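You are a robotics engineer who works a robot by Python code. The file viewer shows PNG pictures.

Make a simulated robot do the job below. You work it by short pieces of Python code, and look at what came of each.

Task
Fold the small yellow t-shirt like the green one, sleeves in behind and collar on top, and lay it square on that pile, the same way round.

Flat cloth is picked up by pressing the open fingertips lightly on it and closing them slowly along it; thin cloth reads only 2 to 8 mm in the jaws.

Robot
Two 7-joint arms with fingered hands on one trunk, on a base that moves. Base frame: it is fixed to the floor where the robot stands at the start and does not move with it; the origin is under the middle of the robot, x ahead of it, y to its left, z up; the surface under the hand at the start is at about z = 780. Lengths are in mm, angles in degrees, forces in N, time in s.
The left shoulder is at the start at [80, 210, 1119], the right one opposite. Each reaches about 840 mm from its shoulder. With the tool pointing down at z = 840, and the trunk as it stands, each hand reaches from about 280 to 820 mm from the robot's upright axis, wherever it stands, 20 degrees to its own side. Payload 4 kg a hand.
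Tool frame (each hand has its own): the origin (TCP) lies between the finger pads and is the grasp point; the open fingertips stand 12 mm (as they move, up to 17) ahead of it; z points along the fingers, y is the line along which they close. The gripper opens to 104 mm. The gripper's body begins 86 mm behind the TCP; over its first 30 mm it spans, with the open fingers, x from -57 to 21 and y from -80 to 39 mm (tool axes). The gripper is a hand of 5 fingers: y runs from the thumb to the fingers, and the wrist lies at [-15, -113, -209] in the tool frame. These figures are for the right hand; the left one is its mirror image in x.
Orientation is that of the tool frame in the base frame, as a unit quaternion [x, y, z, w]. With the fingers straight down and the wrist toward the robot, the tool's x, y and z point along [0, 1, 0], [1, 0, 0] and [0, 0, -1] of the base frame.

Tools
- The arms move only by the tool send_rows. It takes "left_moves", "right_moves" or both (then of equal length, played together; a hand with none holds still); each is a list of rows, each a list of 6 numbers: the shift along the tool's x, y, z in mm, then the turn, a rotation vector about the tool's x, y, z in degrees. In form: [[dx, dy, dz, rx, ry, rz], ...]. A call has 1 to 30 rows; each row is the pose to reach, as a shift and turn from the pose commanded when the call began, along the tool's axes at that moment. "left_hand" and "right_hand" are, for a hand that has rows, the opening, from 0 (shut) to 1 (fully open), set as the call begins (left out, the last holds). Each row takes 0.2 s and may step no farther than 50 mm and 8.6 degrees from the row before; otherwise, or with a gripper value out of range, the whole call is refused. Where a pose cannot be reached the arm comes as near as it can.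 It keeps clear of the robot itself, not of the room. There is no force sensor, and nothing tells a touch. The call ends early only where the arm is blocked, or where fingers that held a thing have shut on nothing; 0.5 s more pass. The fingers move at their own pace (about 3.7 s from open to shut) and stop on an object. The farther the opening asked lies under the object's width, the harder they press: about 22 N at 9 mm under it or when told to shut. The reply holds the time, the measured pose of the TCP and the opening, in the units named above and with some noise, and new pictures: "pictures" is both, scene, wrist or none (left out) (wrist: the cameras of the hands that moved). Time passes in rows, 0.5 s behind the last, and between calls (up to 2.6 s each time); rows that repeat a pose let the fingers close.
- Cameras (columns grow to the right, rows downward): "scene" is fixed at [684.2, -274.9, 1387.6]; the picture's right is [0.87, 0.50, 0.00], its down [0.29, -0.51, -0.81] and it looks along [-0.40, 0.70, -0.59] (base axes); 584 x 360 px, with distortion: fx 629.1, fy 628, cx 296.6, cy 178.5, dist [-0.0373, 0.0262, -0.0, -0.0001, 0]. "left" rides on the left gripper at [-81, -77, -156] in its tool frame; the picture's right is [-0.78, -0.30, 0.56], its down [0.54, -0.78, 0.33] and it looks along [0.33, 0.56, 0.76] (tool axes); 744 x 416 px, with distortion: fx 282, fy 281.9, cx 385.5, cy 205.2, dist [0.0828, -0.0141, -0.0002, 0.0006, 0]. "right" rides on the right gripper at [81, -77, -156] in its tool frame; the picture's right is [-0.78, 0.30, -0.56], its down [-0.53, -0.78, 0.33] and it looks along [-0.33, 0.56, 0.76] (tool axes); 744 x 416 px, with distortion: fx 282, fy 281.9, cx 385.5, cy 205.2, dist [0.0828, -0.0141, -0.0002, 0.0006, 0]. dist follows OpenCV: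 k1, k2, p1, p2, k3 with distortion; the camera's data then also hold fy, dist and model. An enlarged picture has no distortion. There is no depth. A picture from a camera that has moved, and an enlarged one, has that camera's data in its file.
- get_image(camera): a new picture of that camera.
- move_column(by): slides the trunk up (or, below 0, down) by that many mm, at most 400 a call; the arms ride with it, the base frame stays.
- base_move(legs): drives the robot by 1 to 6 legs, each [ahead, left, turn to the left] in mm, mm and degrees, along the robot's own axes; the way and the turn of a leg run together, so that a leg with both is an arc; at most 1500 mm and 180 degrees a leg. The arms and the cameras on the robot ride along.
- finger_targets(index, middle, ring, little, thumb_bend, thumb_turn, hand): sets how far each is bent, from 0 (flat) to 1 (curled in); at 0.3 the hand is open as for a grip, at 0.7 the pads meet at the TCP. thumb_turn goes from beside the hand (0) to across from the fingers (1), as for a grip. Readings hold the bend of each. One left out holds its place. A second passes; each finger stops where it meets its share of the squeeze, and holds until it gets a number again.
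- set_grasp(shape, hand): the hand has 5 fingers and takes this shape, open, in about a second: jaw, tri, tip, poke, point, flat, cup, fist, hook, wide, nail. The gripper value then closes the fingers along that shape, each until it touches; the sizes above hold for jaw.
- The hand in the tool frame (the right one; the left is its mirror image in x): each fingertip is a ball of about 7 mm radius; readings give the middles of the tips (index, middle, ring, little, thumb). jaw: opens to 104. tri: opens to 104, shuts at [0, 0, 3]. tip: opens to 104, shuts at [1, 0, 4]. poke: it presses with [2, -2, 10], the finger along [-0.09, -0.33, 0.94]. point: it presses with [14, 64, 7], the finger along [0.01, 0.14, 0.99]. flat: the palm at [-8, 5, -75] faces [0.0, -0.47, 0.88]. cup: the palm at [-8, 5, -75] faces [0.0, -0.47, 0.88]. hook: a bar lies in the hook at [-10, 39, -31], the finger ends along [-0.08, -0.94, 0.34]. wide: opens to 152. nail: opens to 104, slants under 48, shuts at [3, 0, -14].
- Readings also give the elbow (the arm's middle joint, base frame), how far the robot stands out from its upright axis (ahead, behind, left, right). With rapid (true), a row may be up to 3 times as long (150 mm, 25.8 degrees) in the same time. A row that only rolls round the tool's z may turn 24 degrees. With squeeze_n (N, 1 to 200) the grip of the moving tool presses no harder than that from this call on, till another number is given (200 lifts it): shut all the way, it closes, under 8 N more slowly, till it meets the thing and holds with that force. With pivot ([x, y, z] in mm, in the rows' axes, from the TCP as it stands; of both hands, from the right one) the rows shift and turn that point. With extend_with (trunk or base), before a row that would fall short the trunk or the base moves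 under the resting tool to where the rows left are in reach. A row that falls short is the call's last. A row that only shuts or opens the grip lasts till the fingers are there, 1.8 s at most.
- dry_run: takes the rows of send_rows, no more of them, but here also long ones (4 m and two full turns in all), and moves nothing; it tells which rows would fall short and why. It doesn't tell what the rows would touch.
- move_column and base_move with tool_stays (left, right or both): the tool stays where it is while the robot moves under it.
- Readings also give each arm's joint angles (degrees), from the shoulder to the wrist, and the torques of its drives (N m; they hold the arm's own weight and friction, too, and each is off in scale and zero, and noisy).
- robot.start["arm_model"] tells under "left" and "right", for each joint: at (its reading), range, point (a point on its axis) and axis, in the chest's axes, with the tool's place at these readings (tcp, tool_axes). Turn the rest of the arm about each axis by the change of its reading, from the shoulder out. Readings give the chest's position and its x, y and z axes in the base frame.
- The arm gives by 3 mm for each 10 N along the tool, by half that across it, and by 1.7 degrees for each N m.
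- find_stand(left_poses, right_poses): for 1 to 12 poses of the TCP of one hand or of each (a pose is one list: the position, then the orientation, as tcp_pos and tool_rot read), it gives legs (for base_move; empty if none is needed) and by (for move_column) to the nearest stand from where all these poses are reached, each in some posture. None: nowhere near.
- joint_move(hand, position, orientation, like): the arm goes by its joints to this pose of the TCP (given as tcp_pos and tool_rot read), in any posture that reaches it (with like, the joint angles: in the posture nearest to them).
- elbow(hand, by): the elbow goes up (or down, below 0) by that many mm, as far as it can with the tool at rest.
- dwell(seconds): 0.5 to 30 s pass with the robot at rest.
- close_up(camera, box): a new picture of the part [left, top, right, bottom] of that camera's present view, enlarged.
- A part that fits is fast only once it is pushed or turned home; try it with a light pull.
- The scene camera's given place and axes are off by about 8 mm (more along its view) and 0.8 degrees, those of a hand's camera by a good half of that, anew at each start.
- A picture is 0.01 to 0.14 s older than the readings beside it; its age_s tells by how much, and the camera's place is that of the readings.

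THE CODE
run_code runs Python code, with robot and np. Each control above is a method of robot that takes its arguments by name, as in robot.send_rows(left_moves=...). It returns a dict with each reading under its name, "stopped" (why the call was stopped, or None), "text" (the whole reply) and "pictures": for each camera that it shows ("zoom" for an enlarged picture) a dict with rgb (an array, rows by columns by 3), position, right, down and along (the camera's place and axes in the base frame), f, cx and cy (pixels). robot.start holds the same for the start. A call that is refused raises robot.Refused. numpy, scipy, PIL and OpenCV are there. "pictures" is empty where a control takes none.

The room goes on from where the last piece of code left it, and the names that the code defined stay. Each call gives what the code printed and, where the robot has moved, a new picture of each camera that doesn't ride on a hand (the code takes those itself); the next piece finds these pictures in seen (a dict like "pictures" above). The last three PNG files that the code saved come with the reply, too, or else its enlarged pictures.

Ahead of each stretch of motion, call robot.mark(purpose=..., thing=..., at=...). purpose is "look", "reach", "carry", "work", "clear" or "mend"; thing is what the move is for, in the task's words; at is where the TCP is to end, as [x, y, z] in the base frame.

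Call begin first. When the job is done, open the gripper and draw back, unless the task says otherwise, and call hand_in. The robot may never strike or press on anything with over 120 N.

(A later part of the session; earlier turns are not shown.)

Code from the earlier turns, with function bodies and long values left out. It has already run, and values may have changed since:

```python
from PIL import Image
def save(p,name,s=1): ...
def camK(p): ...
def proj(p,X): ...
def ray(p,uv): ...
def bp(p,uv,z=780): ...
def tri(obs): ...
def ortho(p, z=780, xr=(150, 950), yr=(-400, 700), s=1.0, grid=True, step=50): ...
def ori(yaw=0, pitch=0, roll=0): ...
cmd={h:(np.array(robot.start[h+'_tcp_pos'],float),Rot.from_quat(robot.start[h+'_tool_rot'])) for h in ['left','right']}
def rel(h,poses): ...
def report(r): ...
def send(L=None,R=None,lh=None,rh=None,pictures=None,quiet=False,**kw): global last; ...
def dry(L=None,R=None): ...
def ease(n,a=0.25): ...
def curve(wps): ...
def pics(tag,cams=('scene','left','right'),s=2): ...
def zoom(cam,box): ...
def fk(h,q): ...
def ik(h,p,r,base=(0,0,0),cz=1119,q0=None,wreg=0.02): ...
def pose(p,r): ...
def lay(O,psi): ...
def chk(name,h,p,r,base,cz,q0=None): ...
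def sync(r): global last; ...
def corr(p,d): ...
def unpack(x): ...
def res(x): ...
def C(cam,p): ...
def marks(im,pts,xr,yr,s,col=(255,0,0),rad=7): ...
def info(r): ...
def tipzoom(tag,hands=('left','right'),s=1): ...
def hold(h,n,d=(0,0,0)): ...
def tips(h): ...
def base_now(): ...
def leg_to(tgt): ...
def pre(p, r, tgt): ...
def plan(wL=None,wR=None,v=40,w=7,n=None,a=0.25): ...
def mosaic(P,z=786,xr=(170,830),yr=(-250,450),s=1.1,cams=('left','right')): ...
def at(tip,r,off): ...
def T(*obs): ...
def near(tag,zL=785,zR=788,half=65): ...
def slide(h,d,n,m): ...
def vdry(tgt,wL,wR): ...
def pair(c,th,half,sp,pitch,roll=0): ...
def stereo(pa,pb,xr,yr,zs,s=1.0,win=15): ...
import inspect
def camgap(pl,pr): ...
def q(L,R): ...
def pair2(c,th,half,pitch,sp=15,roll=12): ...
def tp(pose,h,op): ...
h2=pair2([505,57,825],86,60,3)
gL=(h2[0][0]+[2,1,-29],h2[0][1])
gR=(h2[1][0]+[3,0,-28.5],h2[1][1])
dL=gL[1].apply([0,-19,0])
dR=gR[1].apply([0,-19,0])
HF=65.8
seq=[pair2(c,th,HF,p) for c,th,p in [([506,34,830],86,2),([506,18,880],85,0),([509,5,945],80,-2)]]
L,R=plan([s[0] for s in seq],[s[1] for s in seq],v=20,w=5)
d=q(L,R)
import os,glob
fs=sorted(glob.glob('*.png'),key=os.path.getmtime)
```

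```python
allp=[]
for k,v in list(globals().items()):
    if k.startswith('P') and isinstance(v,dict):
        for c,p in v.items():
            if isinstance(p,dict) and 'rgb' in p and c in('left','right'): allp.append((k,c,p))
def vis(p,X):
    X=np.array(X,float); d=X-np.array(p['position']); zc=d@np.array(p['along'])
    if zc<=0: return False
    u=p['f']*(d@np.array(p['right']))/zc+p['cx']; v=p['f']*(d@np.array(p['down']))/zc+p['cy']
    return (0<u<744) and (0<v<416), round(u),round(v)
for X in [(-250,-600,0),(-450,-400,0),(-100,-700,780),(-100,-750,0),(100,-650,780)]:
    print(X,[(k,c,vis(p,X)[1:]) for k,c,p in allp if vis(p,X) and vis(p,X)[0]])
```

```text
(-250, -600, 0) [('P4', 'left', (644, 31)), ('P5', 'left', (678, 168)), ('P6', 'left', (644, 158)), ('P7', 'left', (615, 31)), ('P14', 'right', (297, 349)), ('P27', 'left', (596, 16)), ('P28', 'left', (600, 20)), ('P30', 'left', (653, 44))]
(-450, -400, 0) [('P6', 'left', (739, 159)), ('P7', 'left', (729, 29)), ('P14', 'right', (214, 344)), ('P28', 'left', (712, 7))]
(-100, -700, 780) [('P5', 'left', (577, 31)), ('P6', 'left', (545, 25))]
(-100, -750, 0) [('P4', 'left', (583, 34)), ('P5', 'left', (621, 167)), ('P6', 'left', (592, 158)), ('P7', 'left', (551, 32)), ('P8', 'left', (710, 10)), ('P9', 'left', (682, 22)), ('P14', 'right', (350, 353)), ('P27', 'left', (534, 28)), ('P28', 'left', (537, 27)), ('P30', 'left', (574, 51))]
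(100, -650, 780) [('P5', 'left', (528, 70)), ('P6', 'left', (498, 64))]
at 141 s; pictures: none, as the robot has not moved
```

View /workdir/runs/start0/left_2.png

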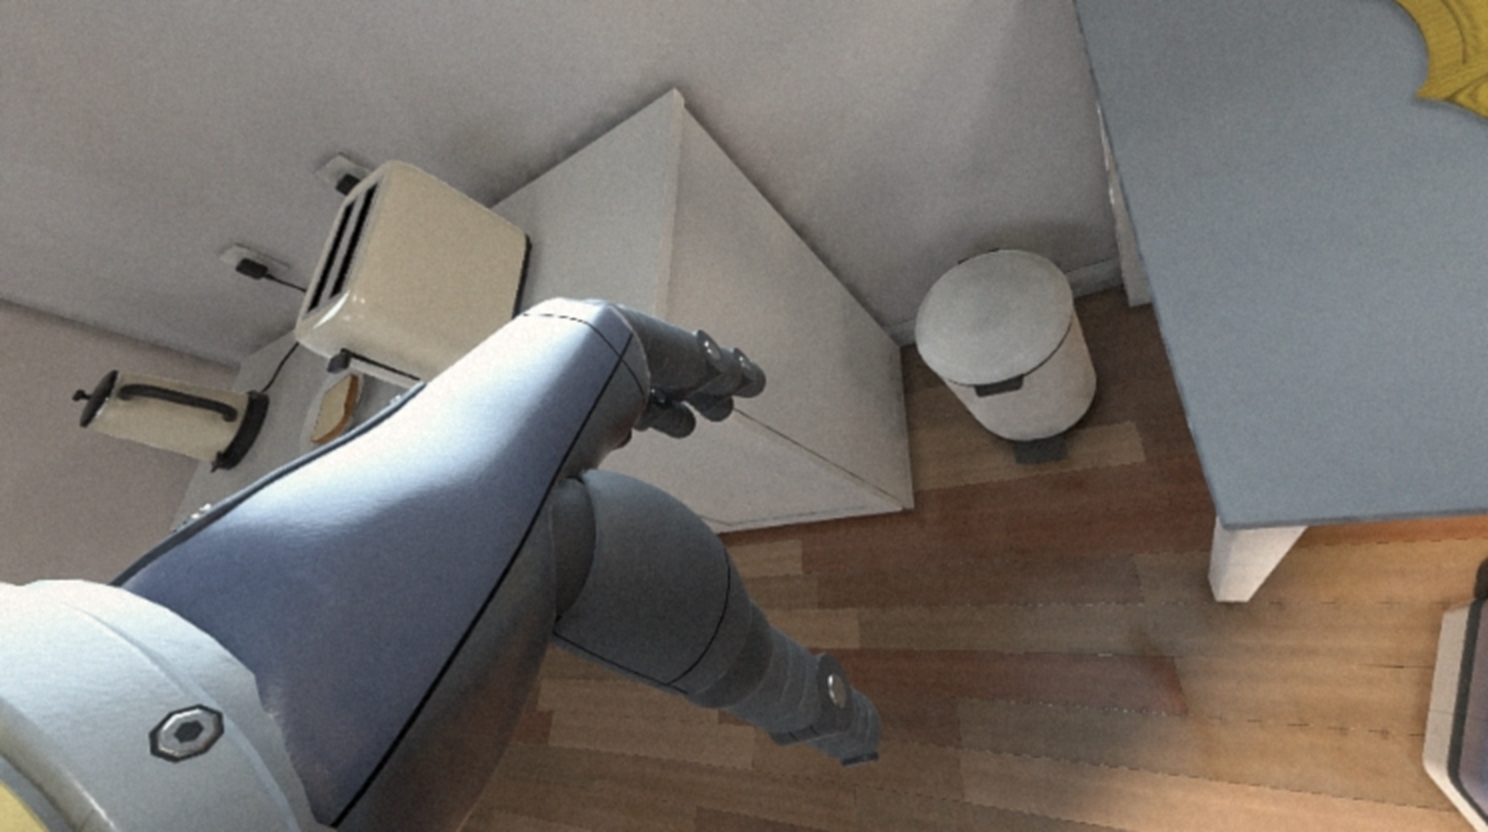

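View /workdir/runs/start0/right_1.png

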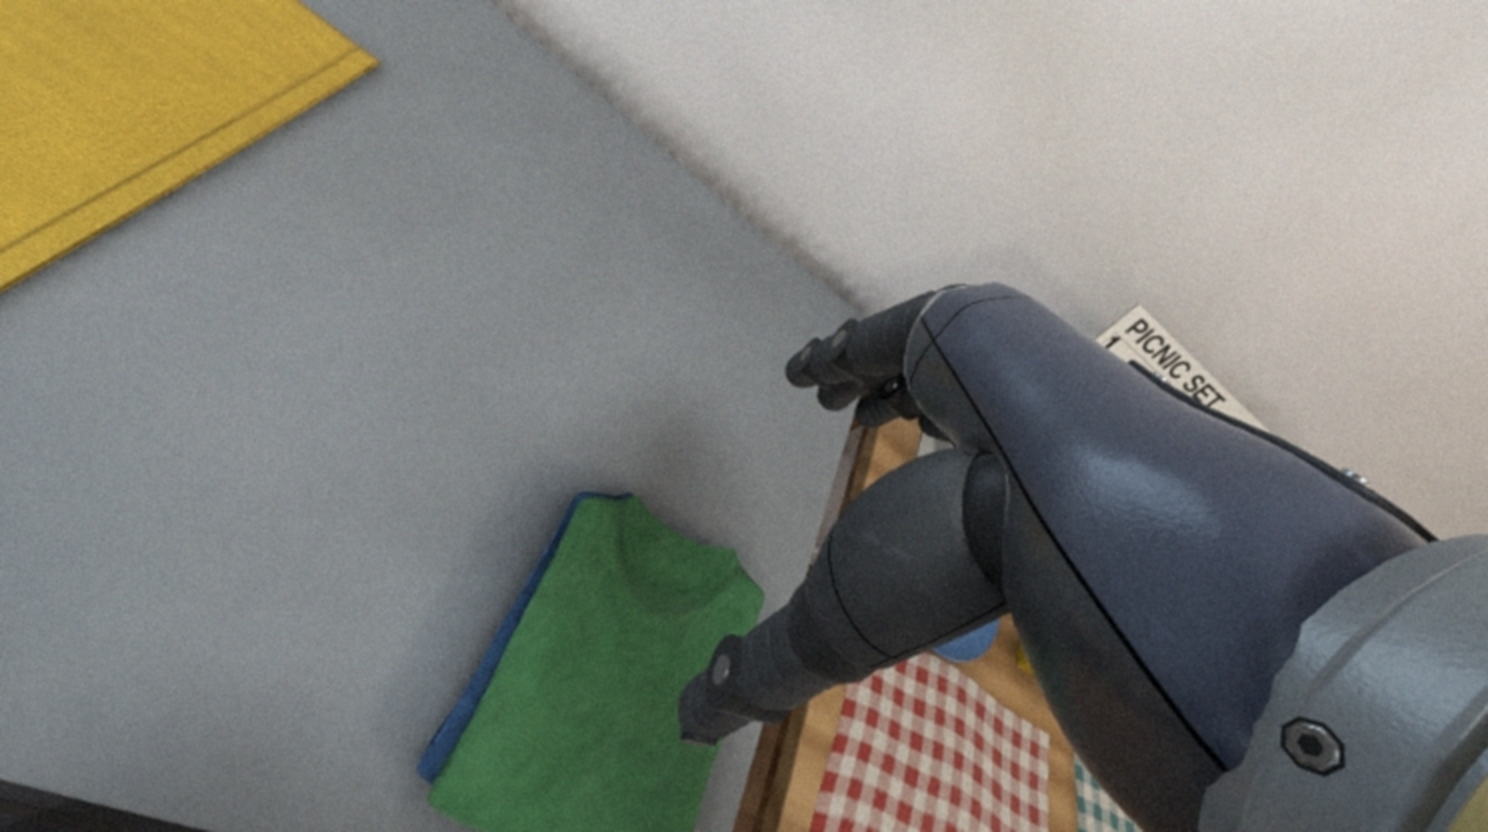

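View /workdir/runs/start0/left_6.png

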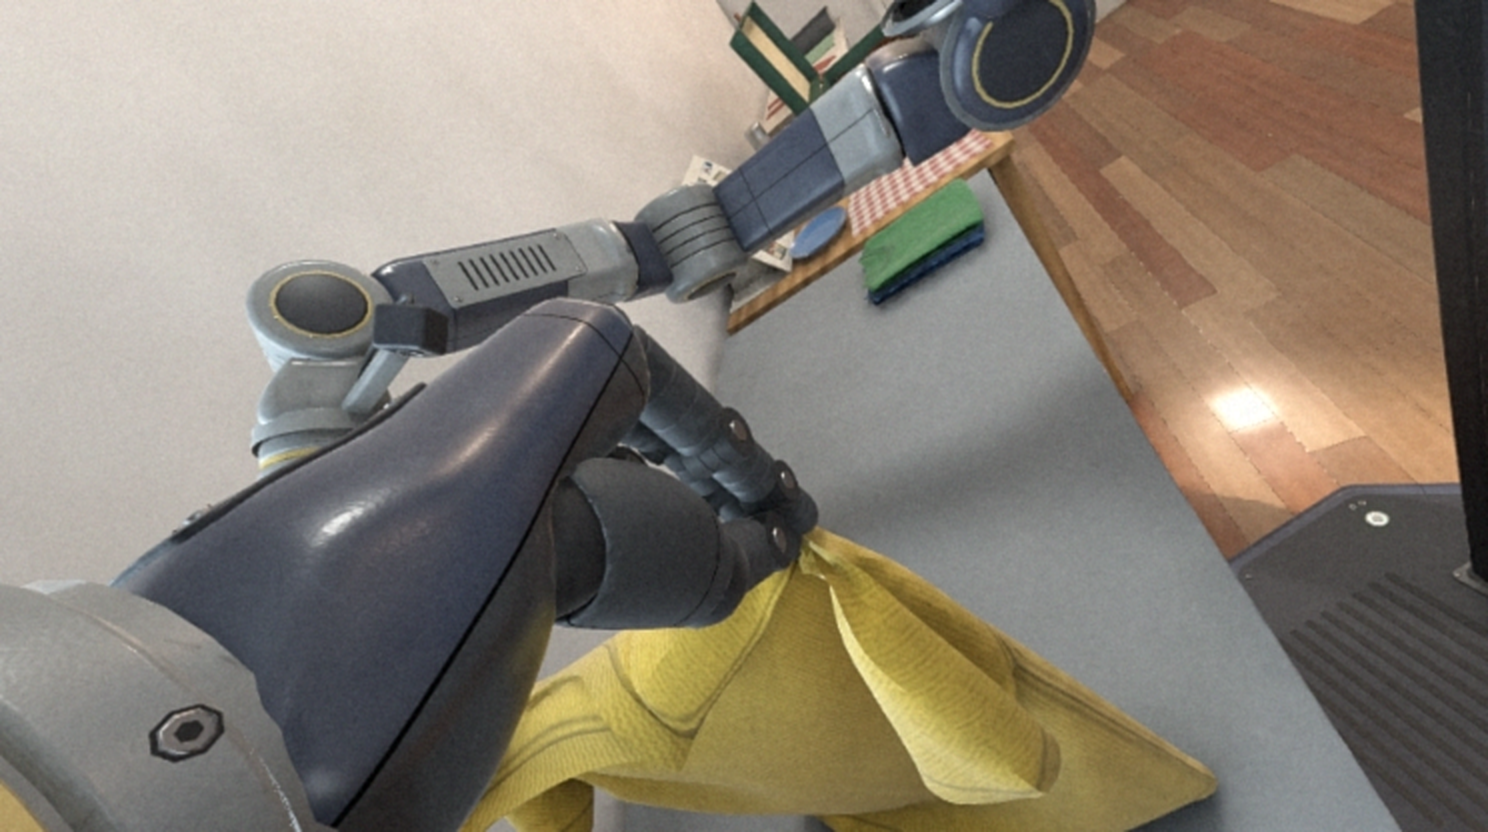

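View /workdir/runs/start0/left_5.png

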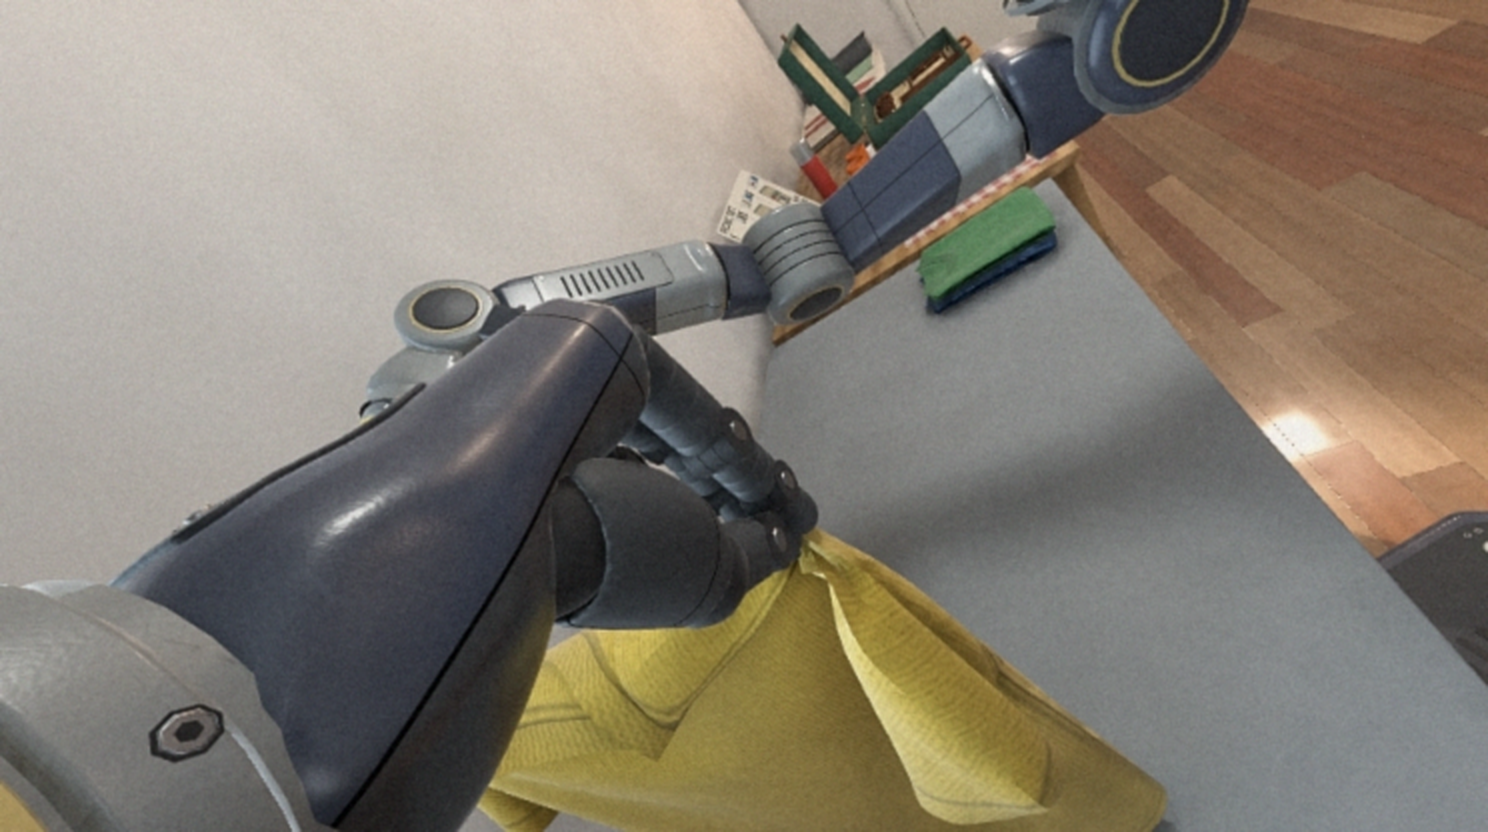

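```python
st=(-250,-368,0)
tg=pair2([330,-385,1095],2,HF,-20)
pl,pr=pre(*tg[0],st),pre(*tg[1],st); print(pl[0],pr[0])
seq=[pair2([514,10,1010],70,HF,-5),pair2([528,55,1075],52,HF,-11),(pl,pr)]
L,R=plan([s[0] for s in seq],[s[1] for s in seq],v=26,w=5.5)
d=q(L,R); print(len(L),d['text'].split('left fingertips')[0][:300])
if 'every row is in reach' in d['text']:
    send(L,R)
    P=pics('f4',('left','right'))
```

```text
[ 534.96089479  237.89352658 1095.        ] [ 595.11498199  120.84633185 1095.        ]
16 every row is in reach

t=144.6 stopped=None
 left: pos [ 533.6  239.6 1096. ] err [-1.4  1.7  1. ] rerr [-0.2  0.1 -0.1] w 0.0 J [34.4, 99.2, -69.4, 95.8, 62.5, -67.4, 53.3] elb [144.0, 439.0, 1160.0]
 right: pos [ 594.5  123.2 1095.6] err [-0.6  2.4  0.6] rerr [-0.1  0.1  0.1] w 0.0 J [43.2, 101.2, -71.4, 95.5, 72.3, -59.0, 43.8] elb [468.0, -315.0, 1171.0]
at 146 s; pictures: scene, left_f4.png, right_f4.png
```

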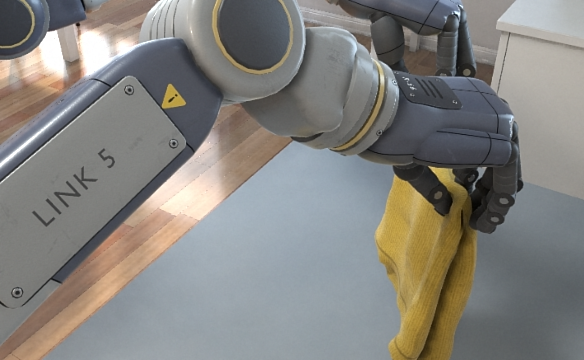

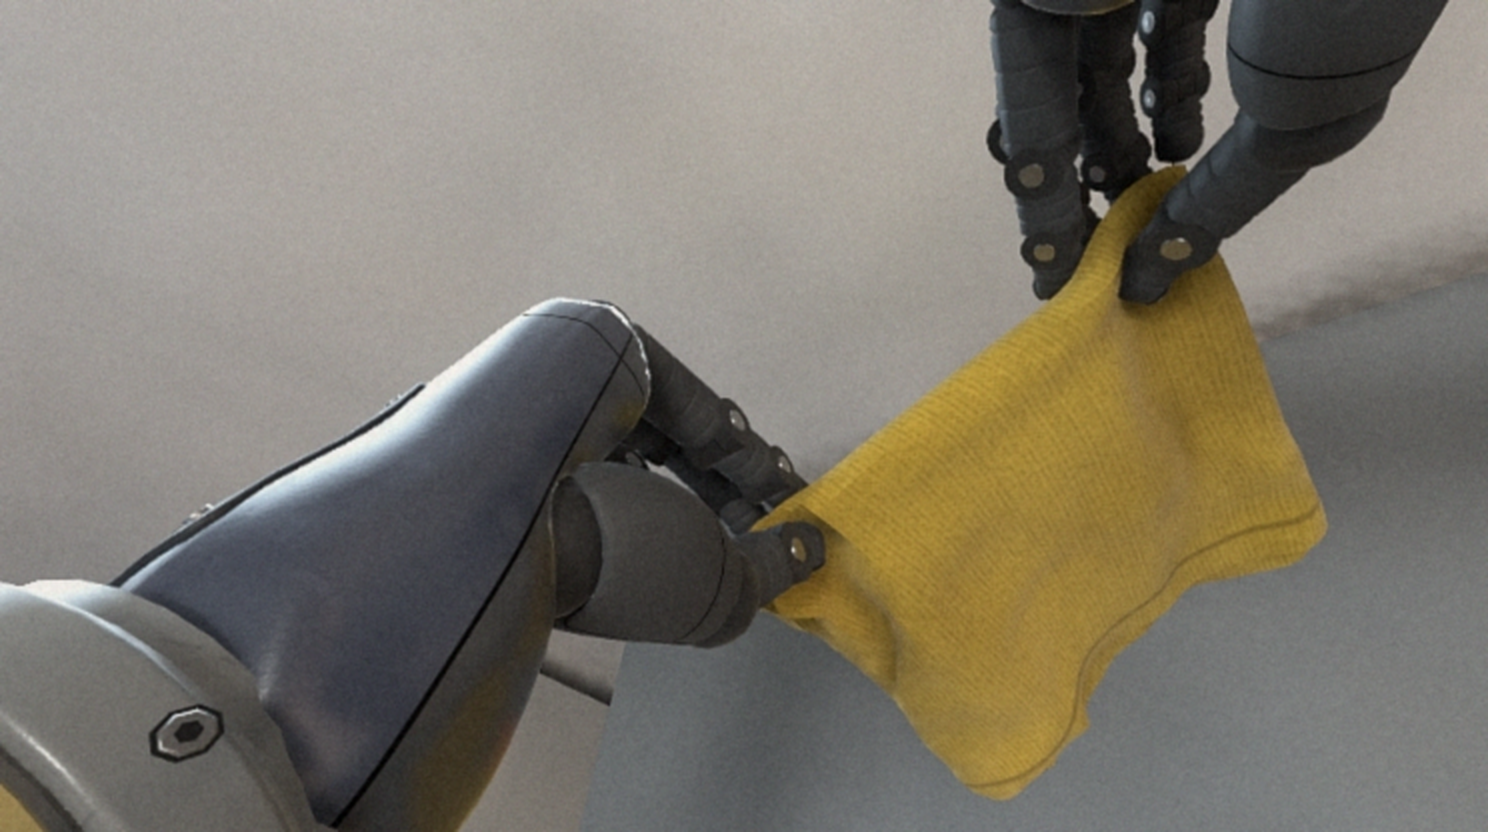

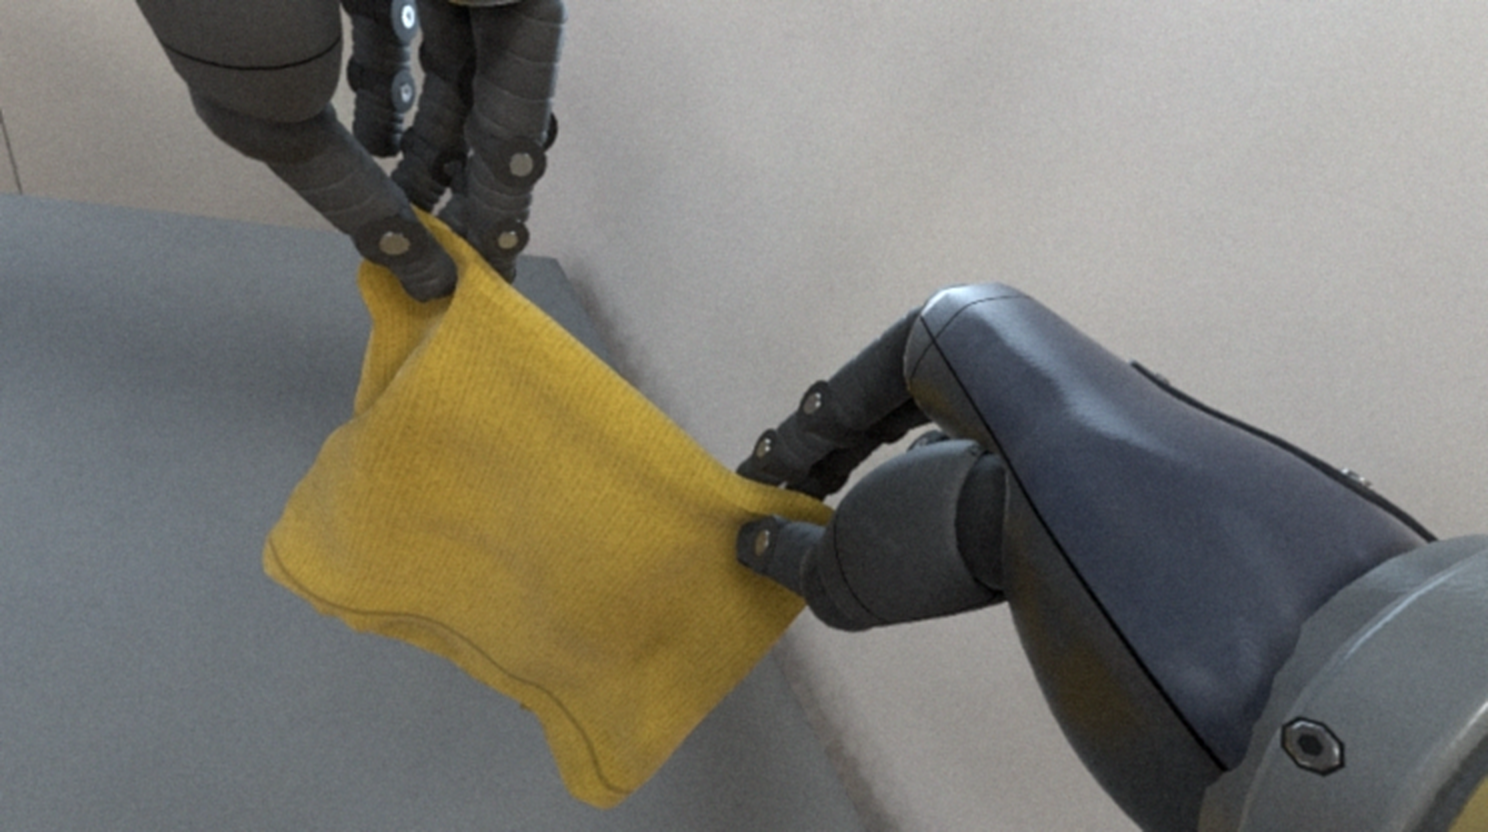

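```python
P4f=P
print('hem L',T(('left',P['left'],(1000,797)),('right',P['right'],(265,565))))
print('hem R',T(('left',P['left'],(1325,530)),('right',P['right'],(612,806))))
print('hem line L',T(('left',P['left'],(972,781)),('right',P['right'],(270,538))))
print('hem line R',T(('left',P['left'],(1315,503)),('right',P['right'],(628,791))))
S=stereo(C('left',P['left']),C('right',P['right']),(500,620),(100,260),[900]) if False else None
a=zoom('left',[440,200,700,416])['rgb']; b=zoom('right',[100,200,360,416])['rgb']; c=zoom('scene',[330,140,560,360])['rgb']
Image.fromarray(a).save('z1.png'); Image.fromarray(b).save('z2.png'); Image.fromarray(c).save('z3.png')
```

```text
hem L (array([491.8, 227.9, 936.3]), [1.2, 1.2])
hem R (array([581.5,  75.7, 925. ]), [0.5, 0.5])
hem line L (array([494.6, 234.6, 946.4]), [2.0, 2.0])
hem line R (array([582.7,  77.3, 943.9]), [0.4, 0.4])
at 149 s; pictures: z1.png, z2.png, z3.png
```

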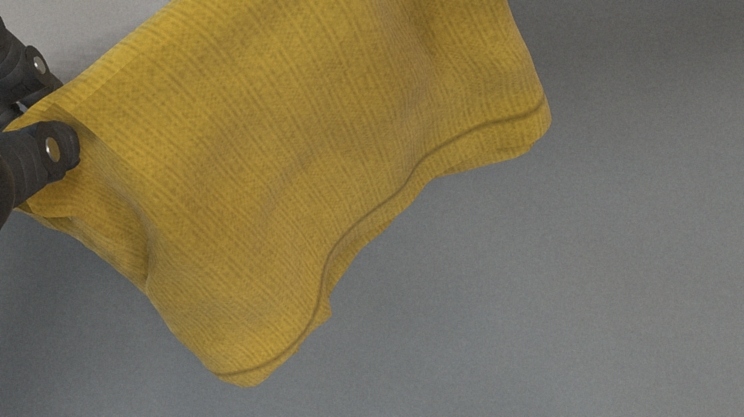

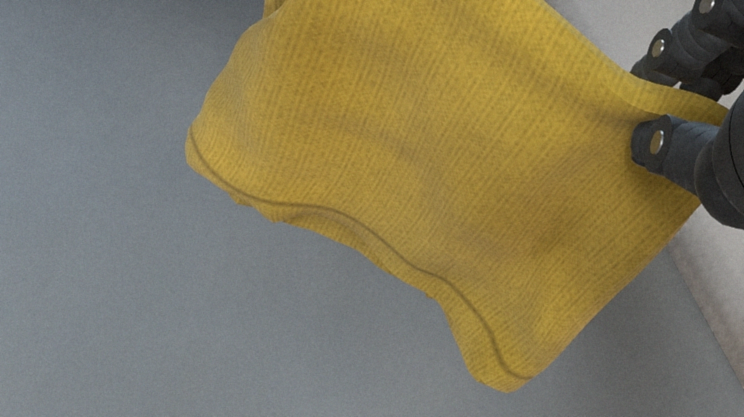

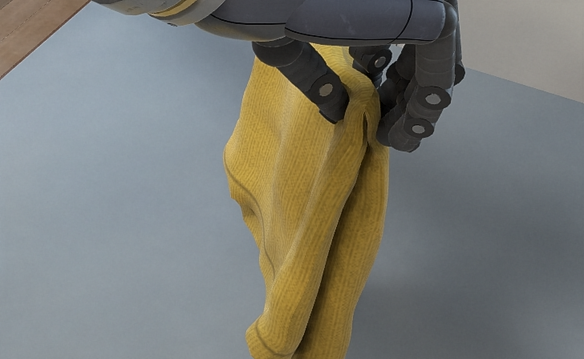

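```python
print('collar?',T(('left',P['left'],(1086,724)),('right',P['right'],(355,631))))
robot.mark(purpose='carry',thing='folded yellow t-shirt, to the pile',at=[330,-385,1095])
relp={h:(cmd[h][0].copy(),cmd[h][1]) for h in cmd}
leg=leg_to(st); print(leg)
r=robot.base_move(legs=[leg]); print(r['stopped'],r['robot x, y, heading'] if 'robot x, y, heading' in r else r['text'])
sync(r); report(r)
P=pics('f5',('left','right'))
Image.fromarray(mosaic(P,z=822,xr=(150,520),yr=(-560,-190),s=2)).save('mos.png')
```

```text
collar? (array([511.3, 186.1, 943.4]), [1.6, 1.6])
[-347.87121058107954, -248.45775269727696, -25.2]
None [-237.3, -368.6, 1.4]
t=152.9 stopped=None
 left: pos [ 340.4 -313.7 1095.9] err [0. 0. 0.] rerr [0. 0. 0.] w 0.0 J [34.3, 99.3, -69.4, 95.8, 62.5, -67.5, 53.4] elb [67.0, 28.0, 1160.0]
 right: pos [ 347.9 -444.7 1095.7] err [0. 0. 0.] rerr [0. 0. 0.] w 0.0 J [41.6, 96.8, -67.2, 95.5, 68.9, -63.6, 41.9] elb [62.0, -787.0, 1146.0]
at 154 s; pictures: scene, left_f5.png, right_f5.png, mos.png
```

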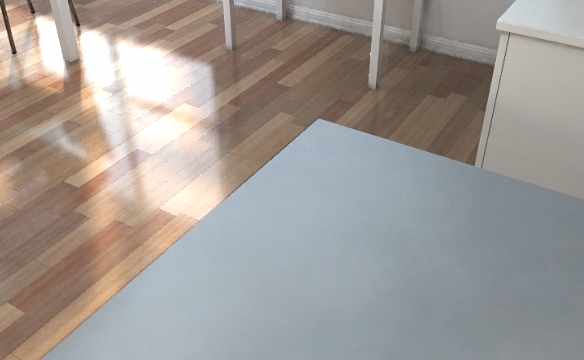

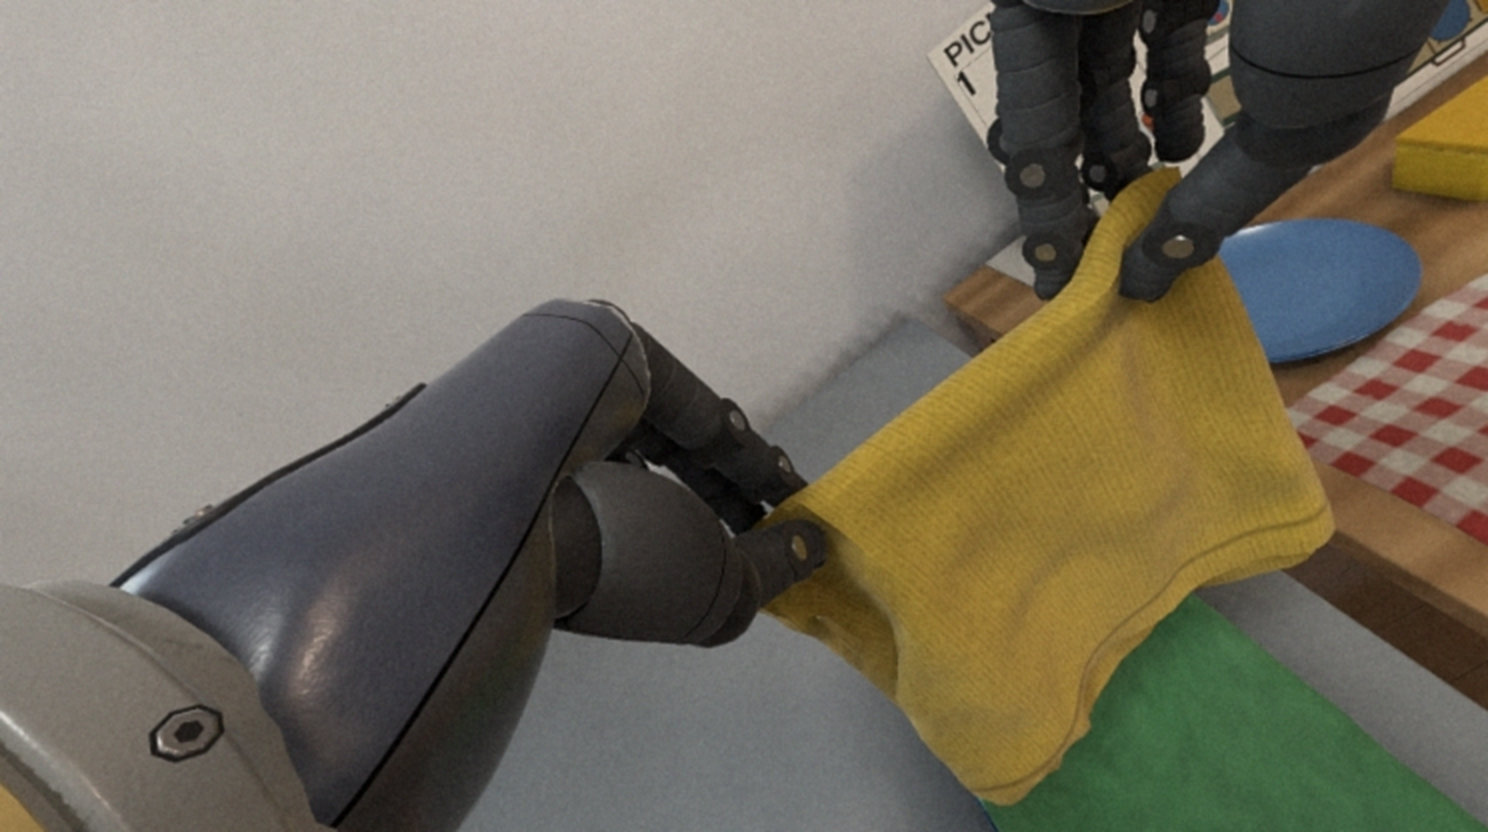

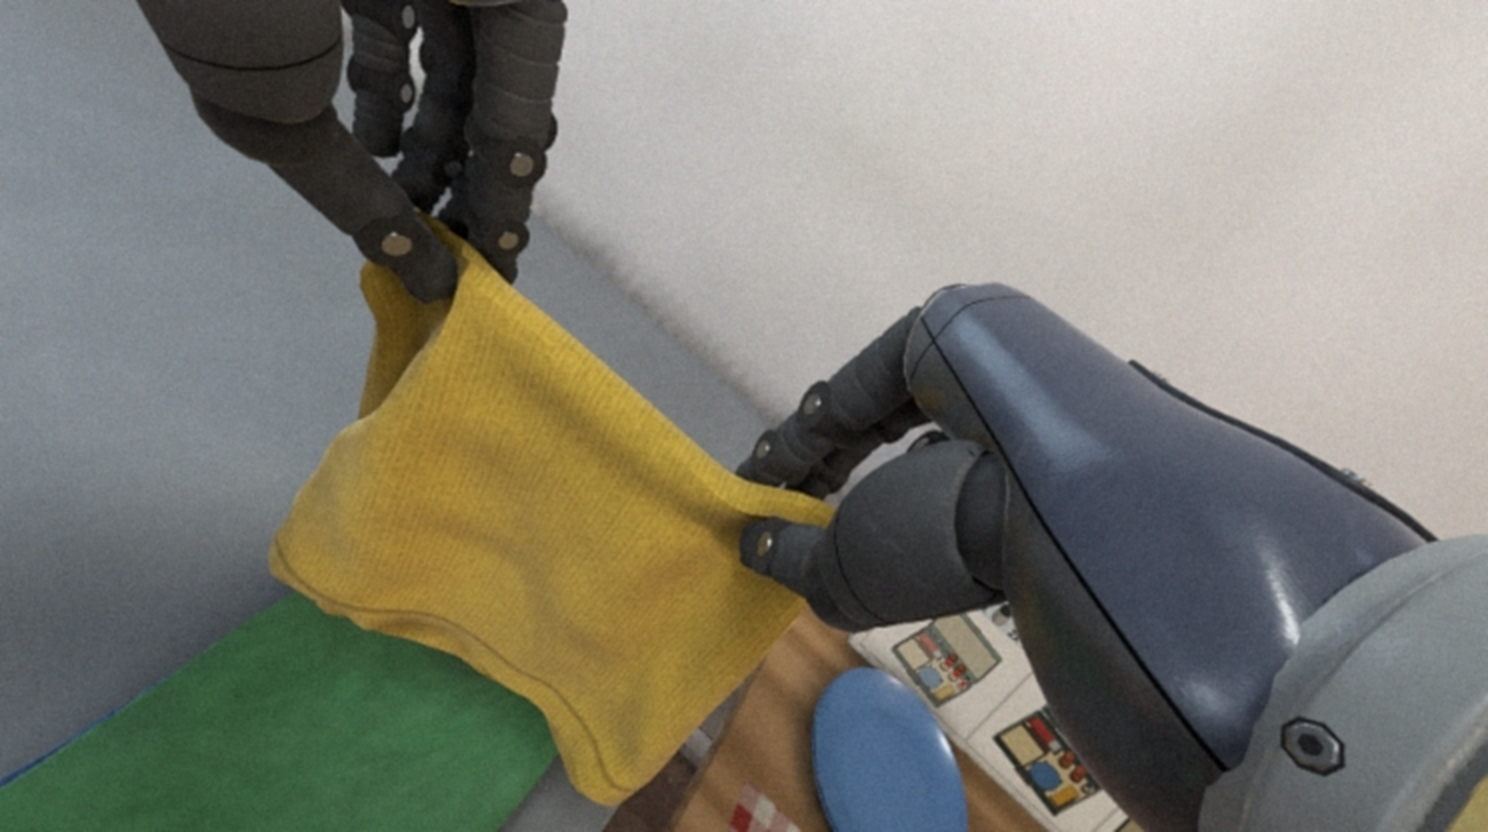

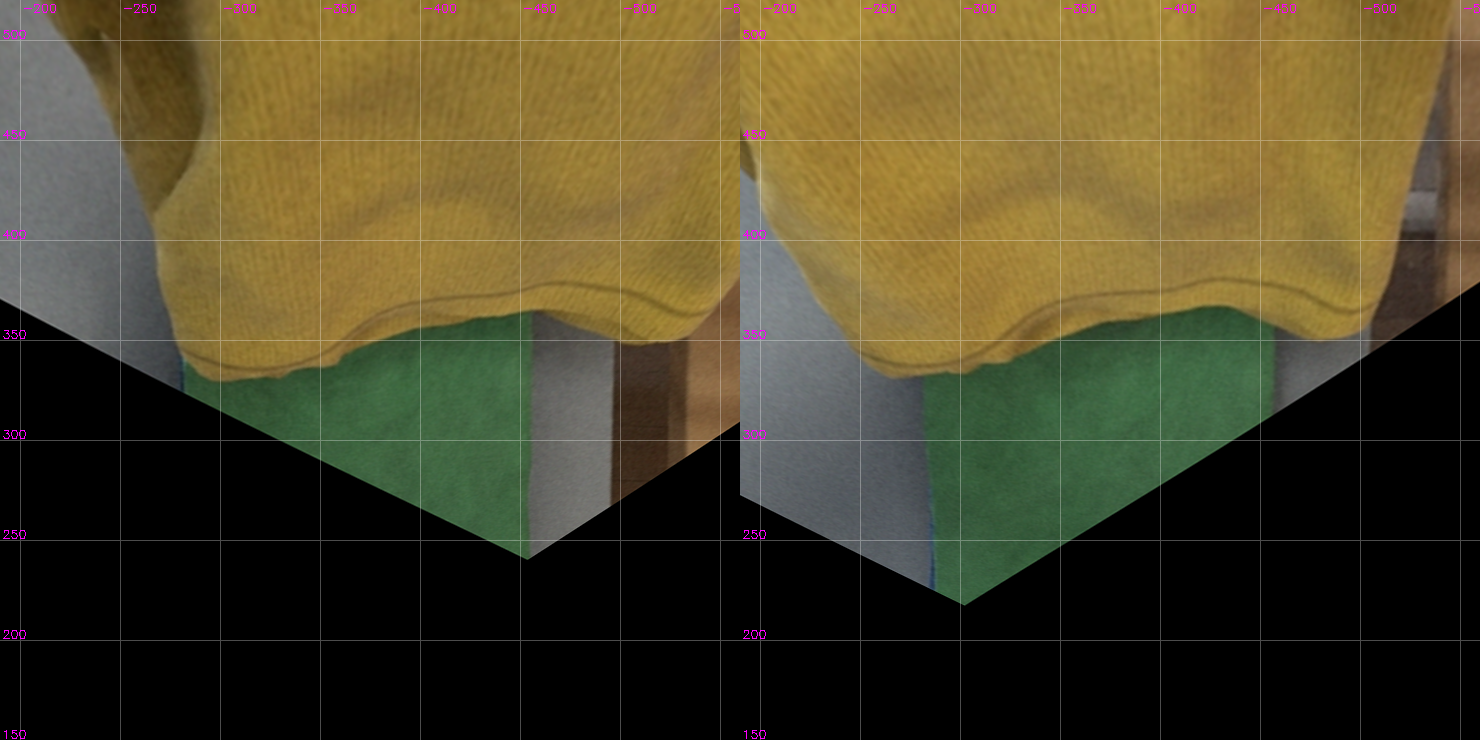

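```python
P5f=P
print('hem L',T(('left',P['left'],(1005,804)),('right',P['right'],(273,572))))
print('hem R',T(('left',P['left'],(1333,535)),('right',P['right'],(612,803))))
print('hem mid',T(('left',P['left'],(1200,589)),('right',P['right'],(538,706))))
YC=-368
path=[([440,YC+0,1085],-22),([478,YC,1035],-24),([452,YC,988],-26),([385,YC,972],-30),([325,YC,950],-35),([290,YC,922],-40),([252,YC,882],-48),([230,YC,846],-54),([185,YC,852],-54)]
seq=[pair2(c,2,HF,p) for c,p in path]
d=q([s[0] for s in seq],[s[1] for s in seq]); print(d['text'].split('left fingertips')[0][:600])
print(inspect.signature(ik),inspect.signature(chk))
```

```text
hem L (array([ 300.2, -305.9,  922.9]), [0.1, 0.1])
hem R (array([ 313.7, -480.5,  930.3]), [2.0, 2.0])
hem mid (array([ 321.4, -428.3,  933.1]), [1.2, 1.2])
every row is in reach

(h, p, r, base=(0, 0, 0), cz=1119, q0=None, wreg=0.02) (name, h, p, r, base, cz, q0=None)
at 156 s; pictures: scene
```

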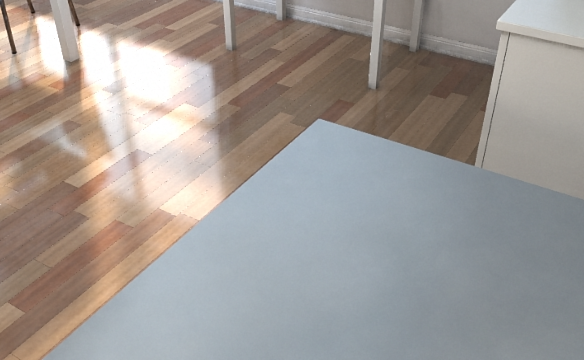

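```python
robot.mark(purpose='carry',thing='folded yellow t-shirt, onto the pile',at=[230,-368,846])
yc=lambda x: -367.5+(x-318)*np.tan(np.radians(2))
path=[(430,1082,-22),(490,1040,-24),(488,1010,-25),(458,986,-27),(390,972,-31),(325,950,-36)]
seq=[pair2([x,yc(x)-(4 if i==0 else 0),z],2,HF,p) for i,(x,z,p) in enumerate(path)]
L,R=plan([s[0] for s in seq],[s[1] for s in seq],v=19,w=4,a=0.2)
d=q(L[:30],R[:30]); print(len(L),d['text'].split('left fingertips')[0][:300])
if 'every row is in reach' in d['text']:
    send(L,R)
    P=pics('f6',('left','right'))
    Image.fromarray(mosaic(P,z=826,xr=(150,520),yr=(-560,-190),s=2)).save('mos.png')
```

```text
26 every row is in reach

t=161.6 stopped=None
 left: pos [ 322.3 -301.5  949.9] err [-0.4 -0.  -0.1] rerr [0.  0.3 0.1] w 0.0 J [44.3, 65.3, -87.5, 112.9, 10.2, -55.4, 62.0] elb [13.0, 48.0, 992.0]
 right: pos [ 327.  -432.9  949.9] err [-0.3  0.1 -0.1] rerr [ 0.2 -0.   0.1] w 0.0 J [48.8, 62.7, -86.1, 113.0, 13.5, -50.6, 55.3] elb [11.0, -790.0, 980.0]
at 163 s; pictures: scene, left_f6.png, right_f6.png, mos.png
```

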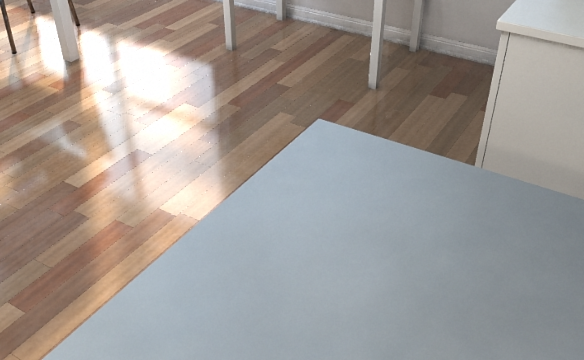

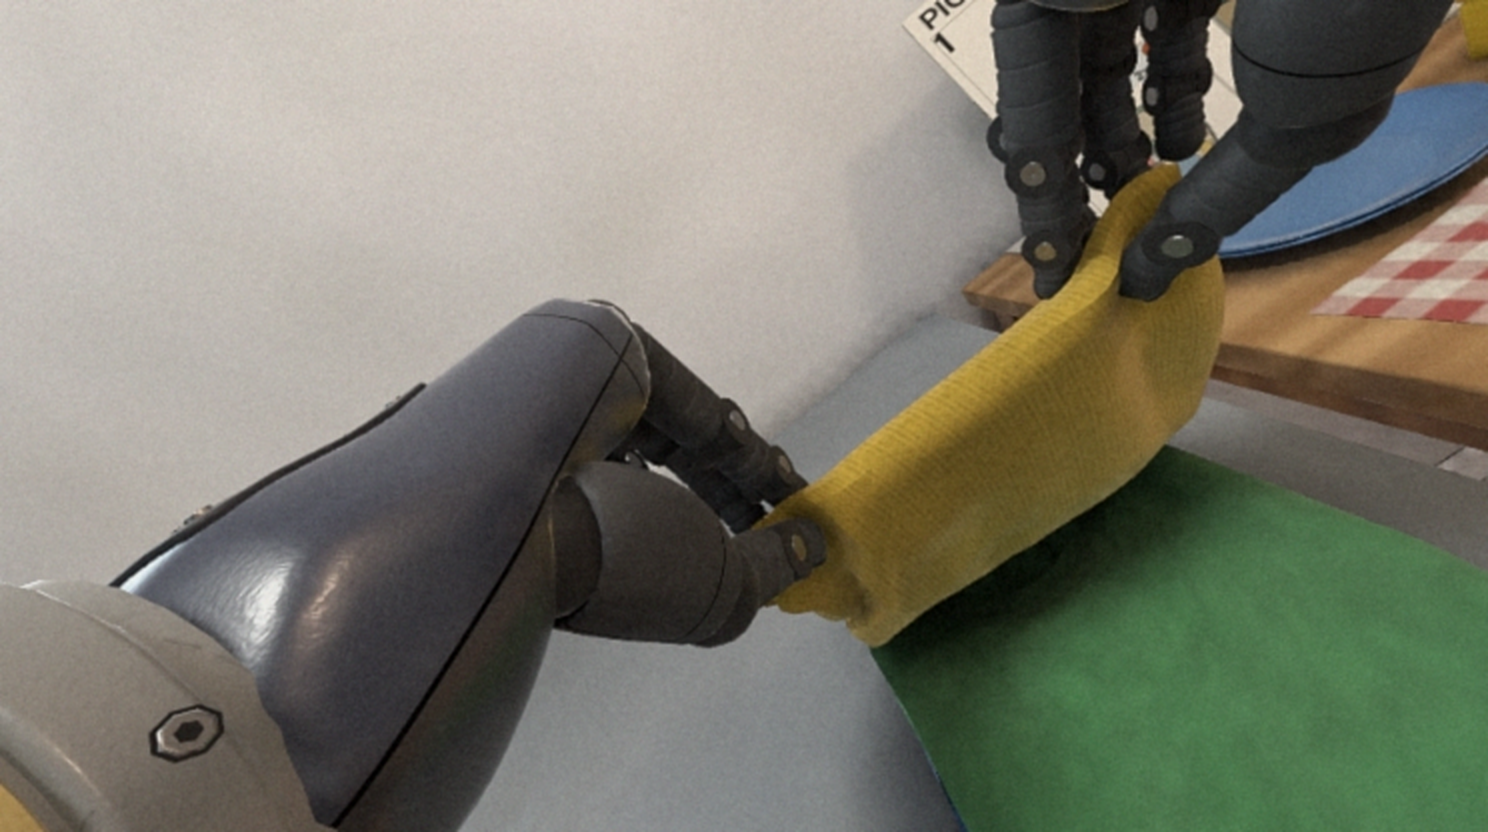

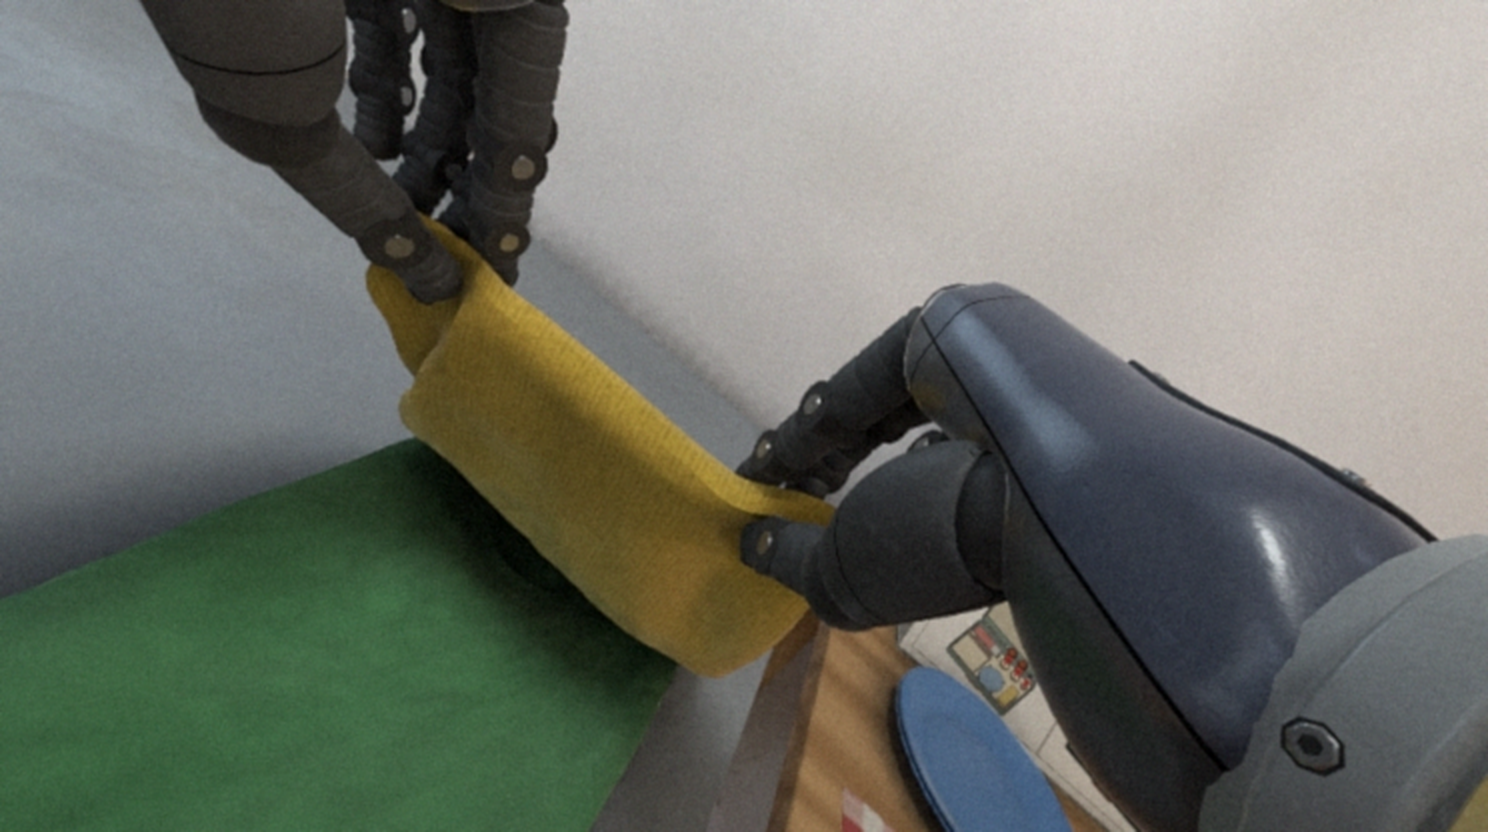

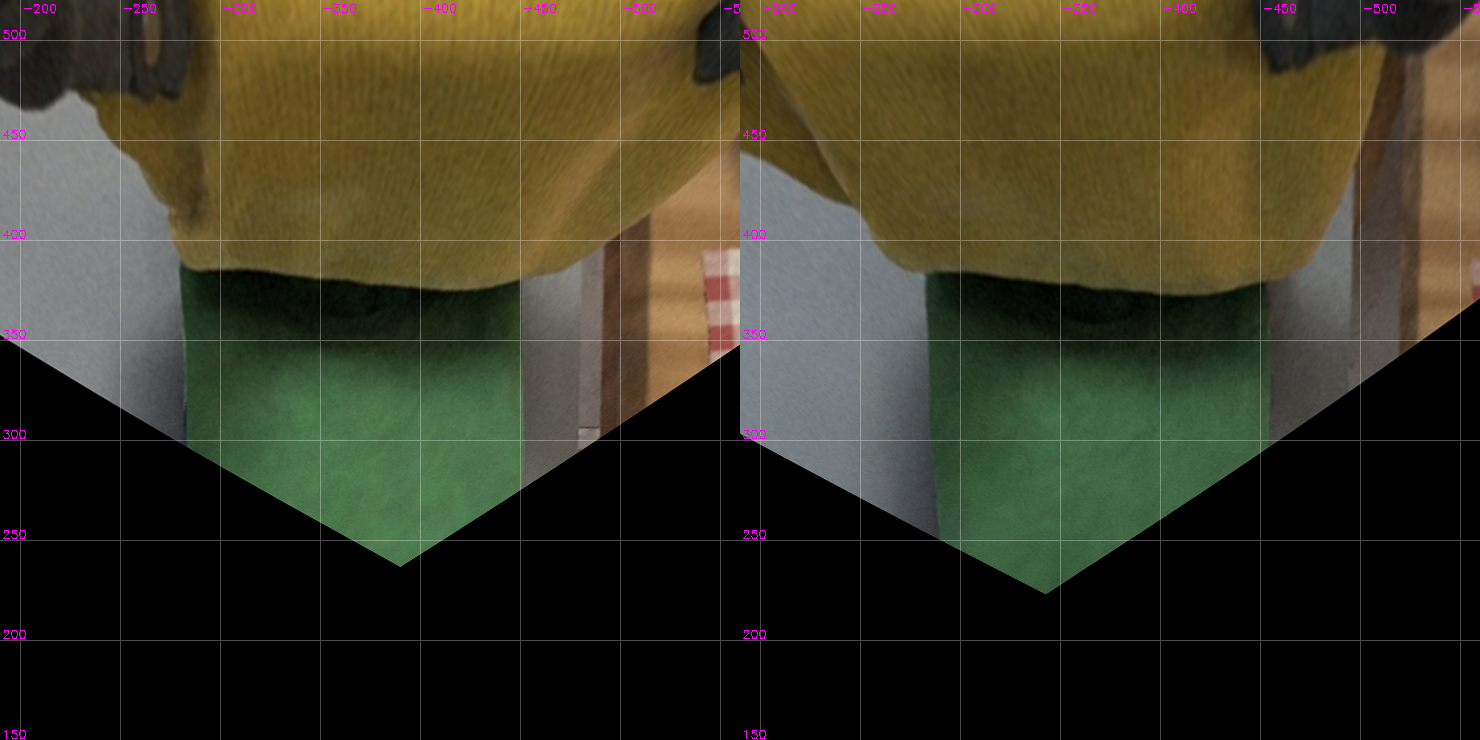

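```python
path=[(285,922,-41),(252,884,-48),(234,850,-54)]
seq=[pair2([x,yc(x)+1,z],2,HF,p) for i,(x,z,p) in enumerate(path)]
L,R=plan([s[0] for s in seq],[s[1] for s in seq],v=16,w=4,a=0.25)
d=q(L[:30],R[:30]); print(len(L),d['text'].split('left fingertips')[0][:300])
if 'every row is in reach' in d['text']:
    send(L,R)
    P=pics('f7',('left','right'))
    Image.fromarray(mosaic(P,z=840,xr=(150,520),yr=(-560,-190),s=2)).save('mos.png')
    print(tips('left').round(1),tips('right').round(1))
```

```text
10 every row is in reach

t=168.8 stopped=None
 left: pos [ 231.  -303.3  849.7] err [-0.7  0.4 -0.3] rerr [ 0.1  0.2 -0.1] w 0.0 J [78.1, 38.1, -132.2, 114.6, -63.6, -41.7, 87.6] elb [-142.0, 35.0, 890.0]
 right: pos [ 236.7 -436.1  850.4] err [ 0.4 -0.9  0.4] rerr [-0.2 -0.1  0. ] w 0.0 J [93.6, 33.7, -135.1, 114.9, -65.0, -27.4, 83.4] elb [-176.0, -757.0, 876.0]
[[ 238.  -311.8  852.2]
 [ 239.8 -295.7  850.9]
 [ 238.8 -276.9  851.6]
 [ 234.9 -260.5  861.9]
 [ 226.7 -305.1  841.2]] [[ 243.5 -425.2  852.3]
 [ 249.1 -441.9  853.1]
 [ 249.9 -461.8  854. ]
 [ 244.4 -479.1  863.4]
 [ 234.1 -439.2  840.6]]
at 169 s; pictures: scene, left_f7.png, right_f7.png, mos.png
```

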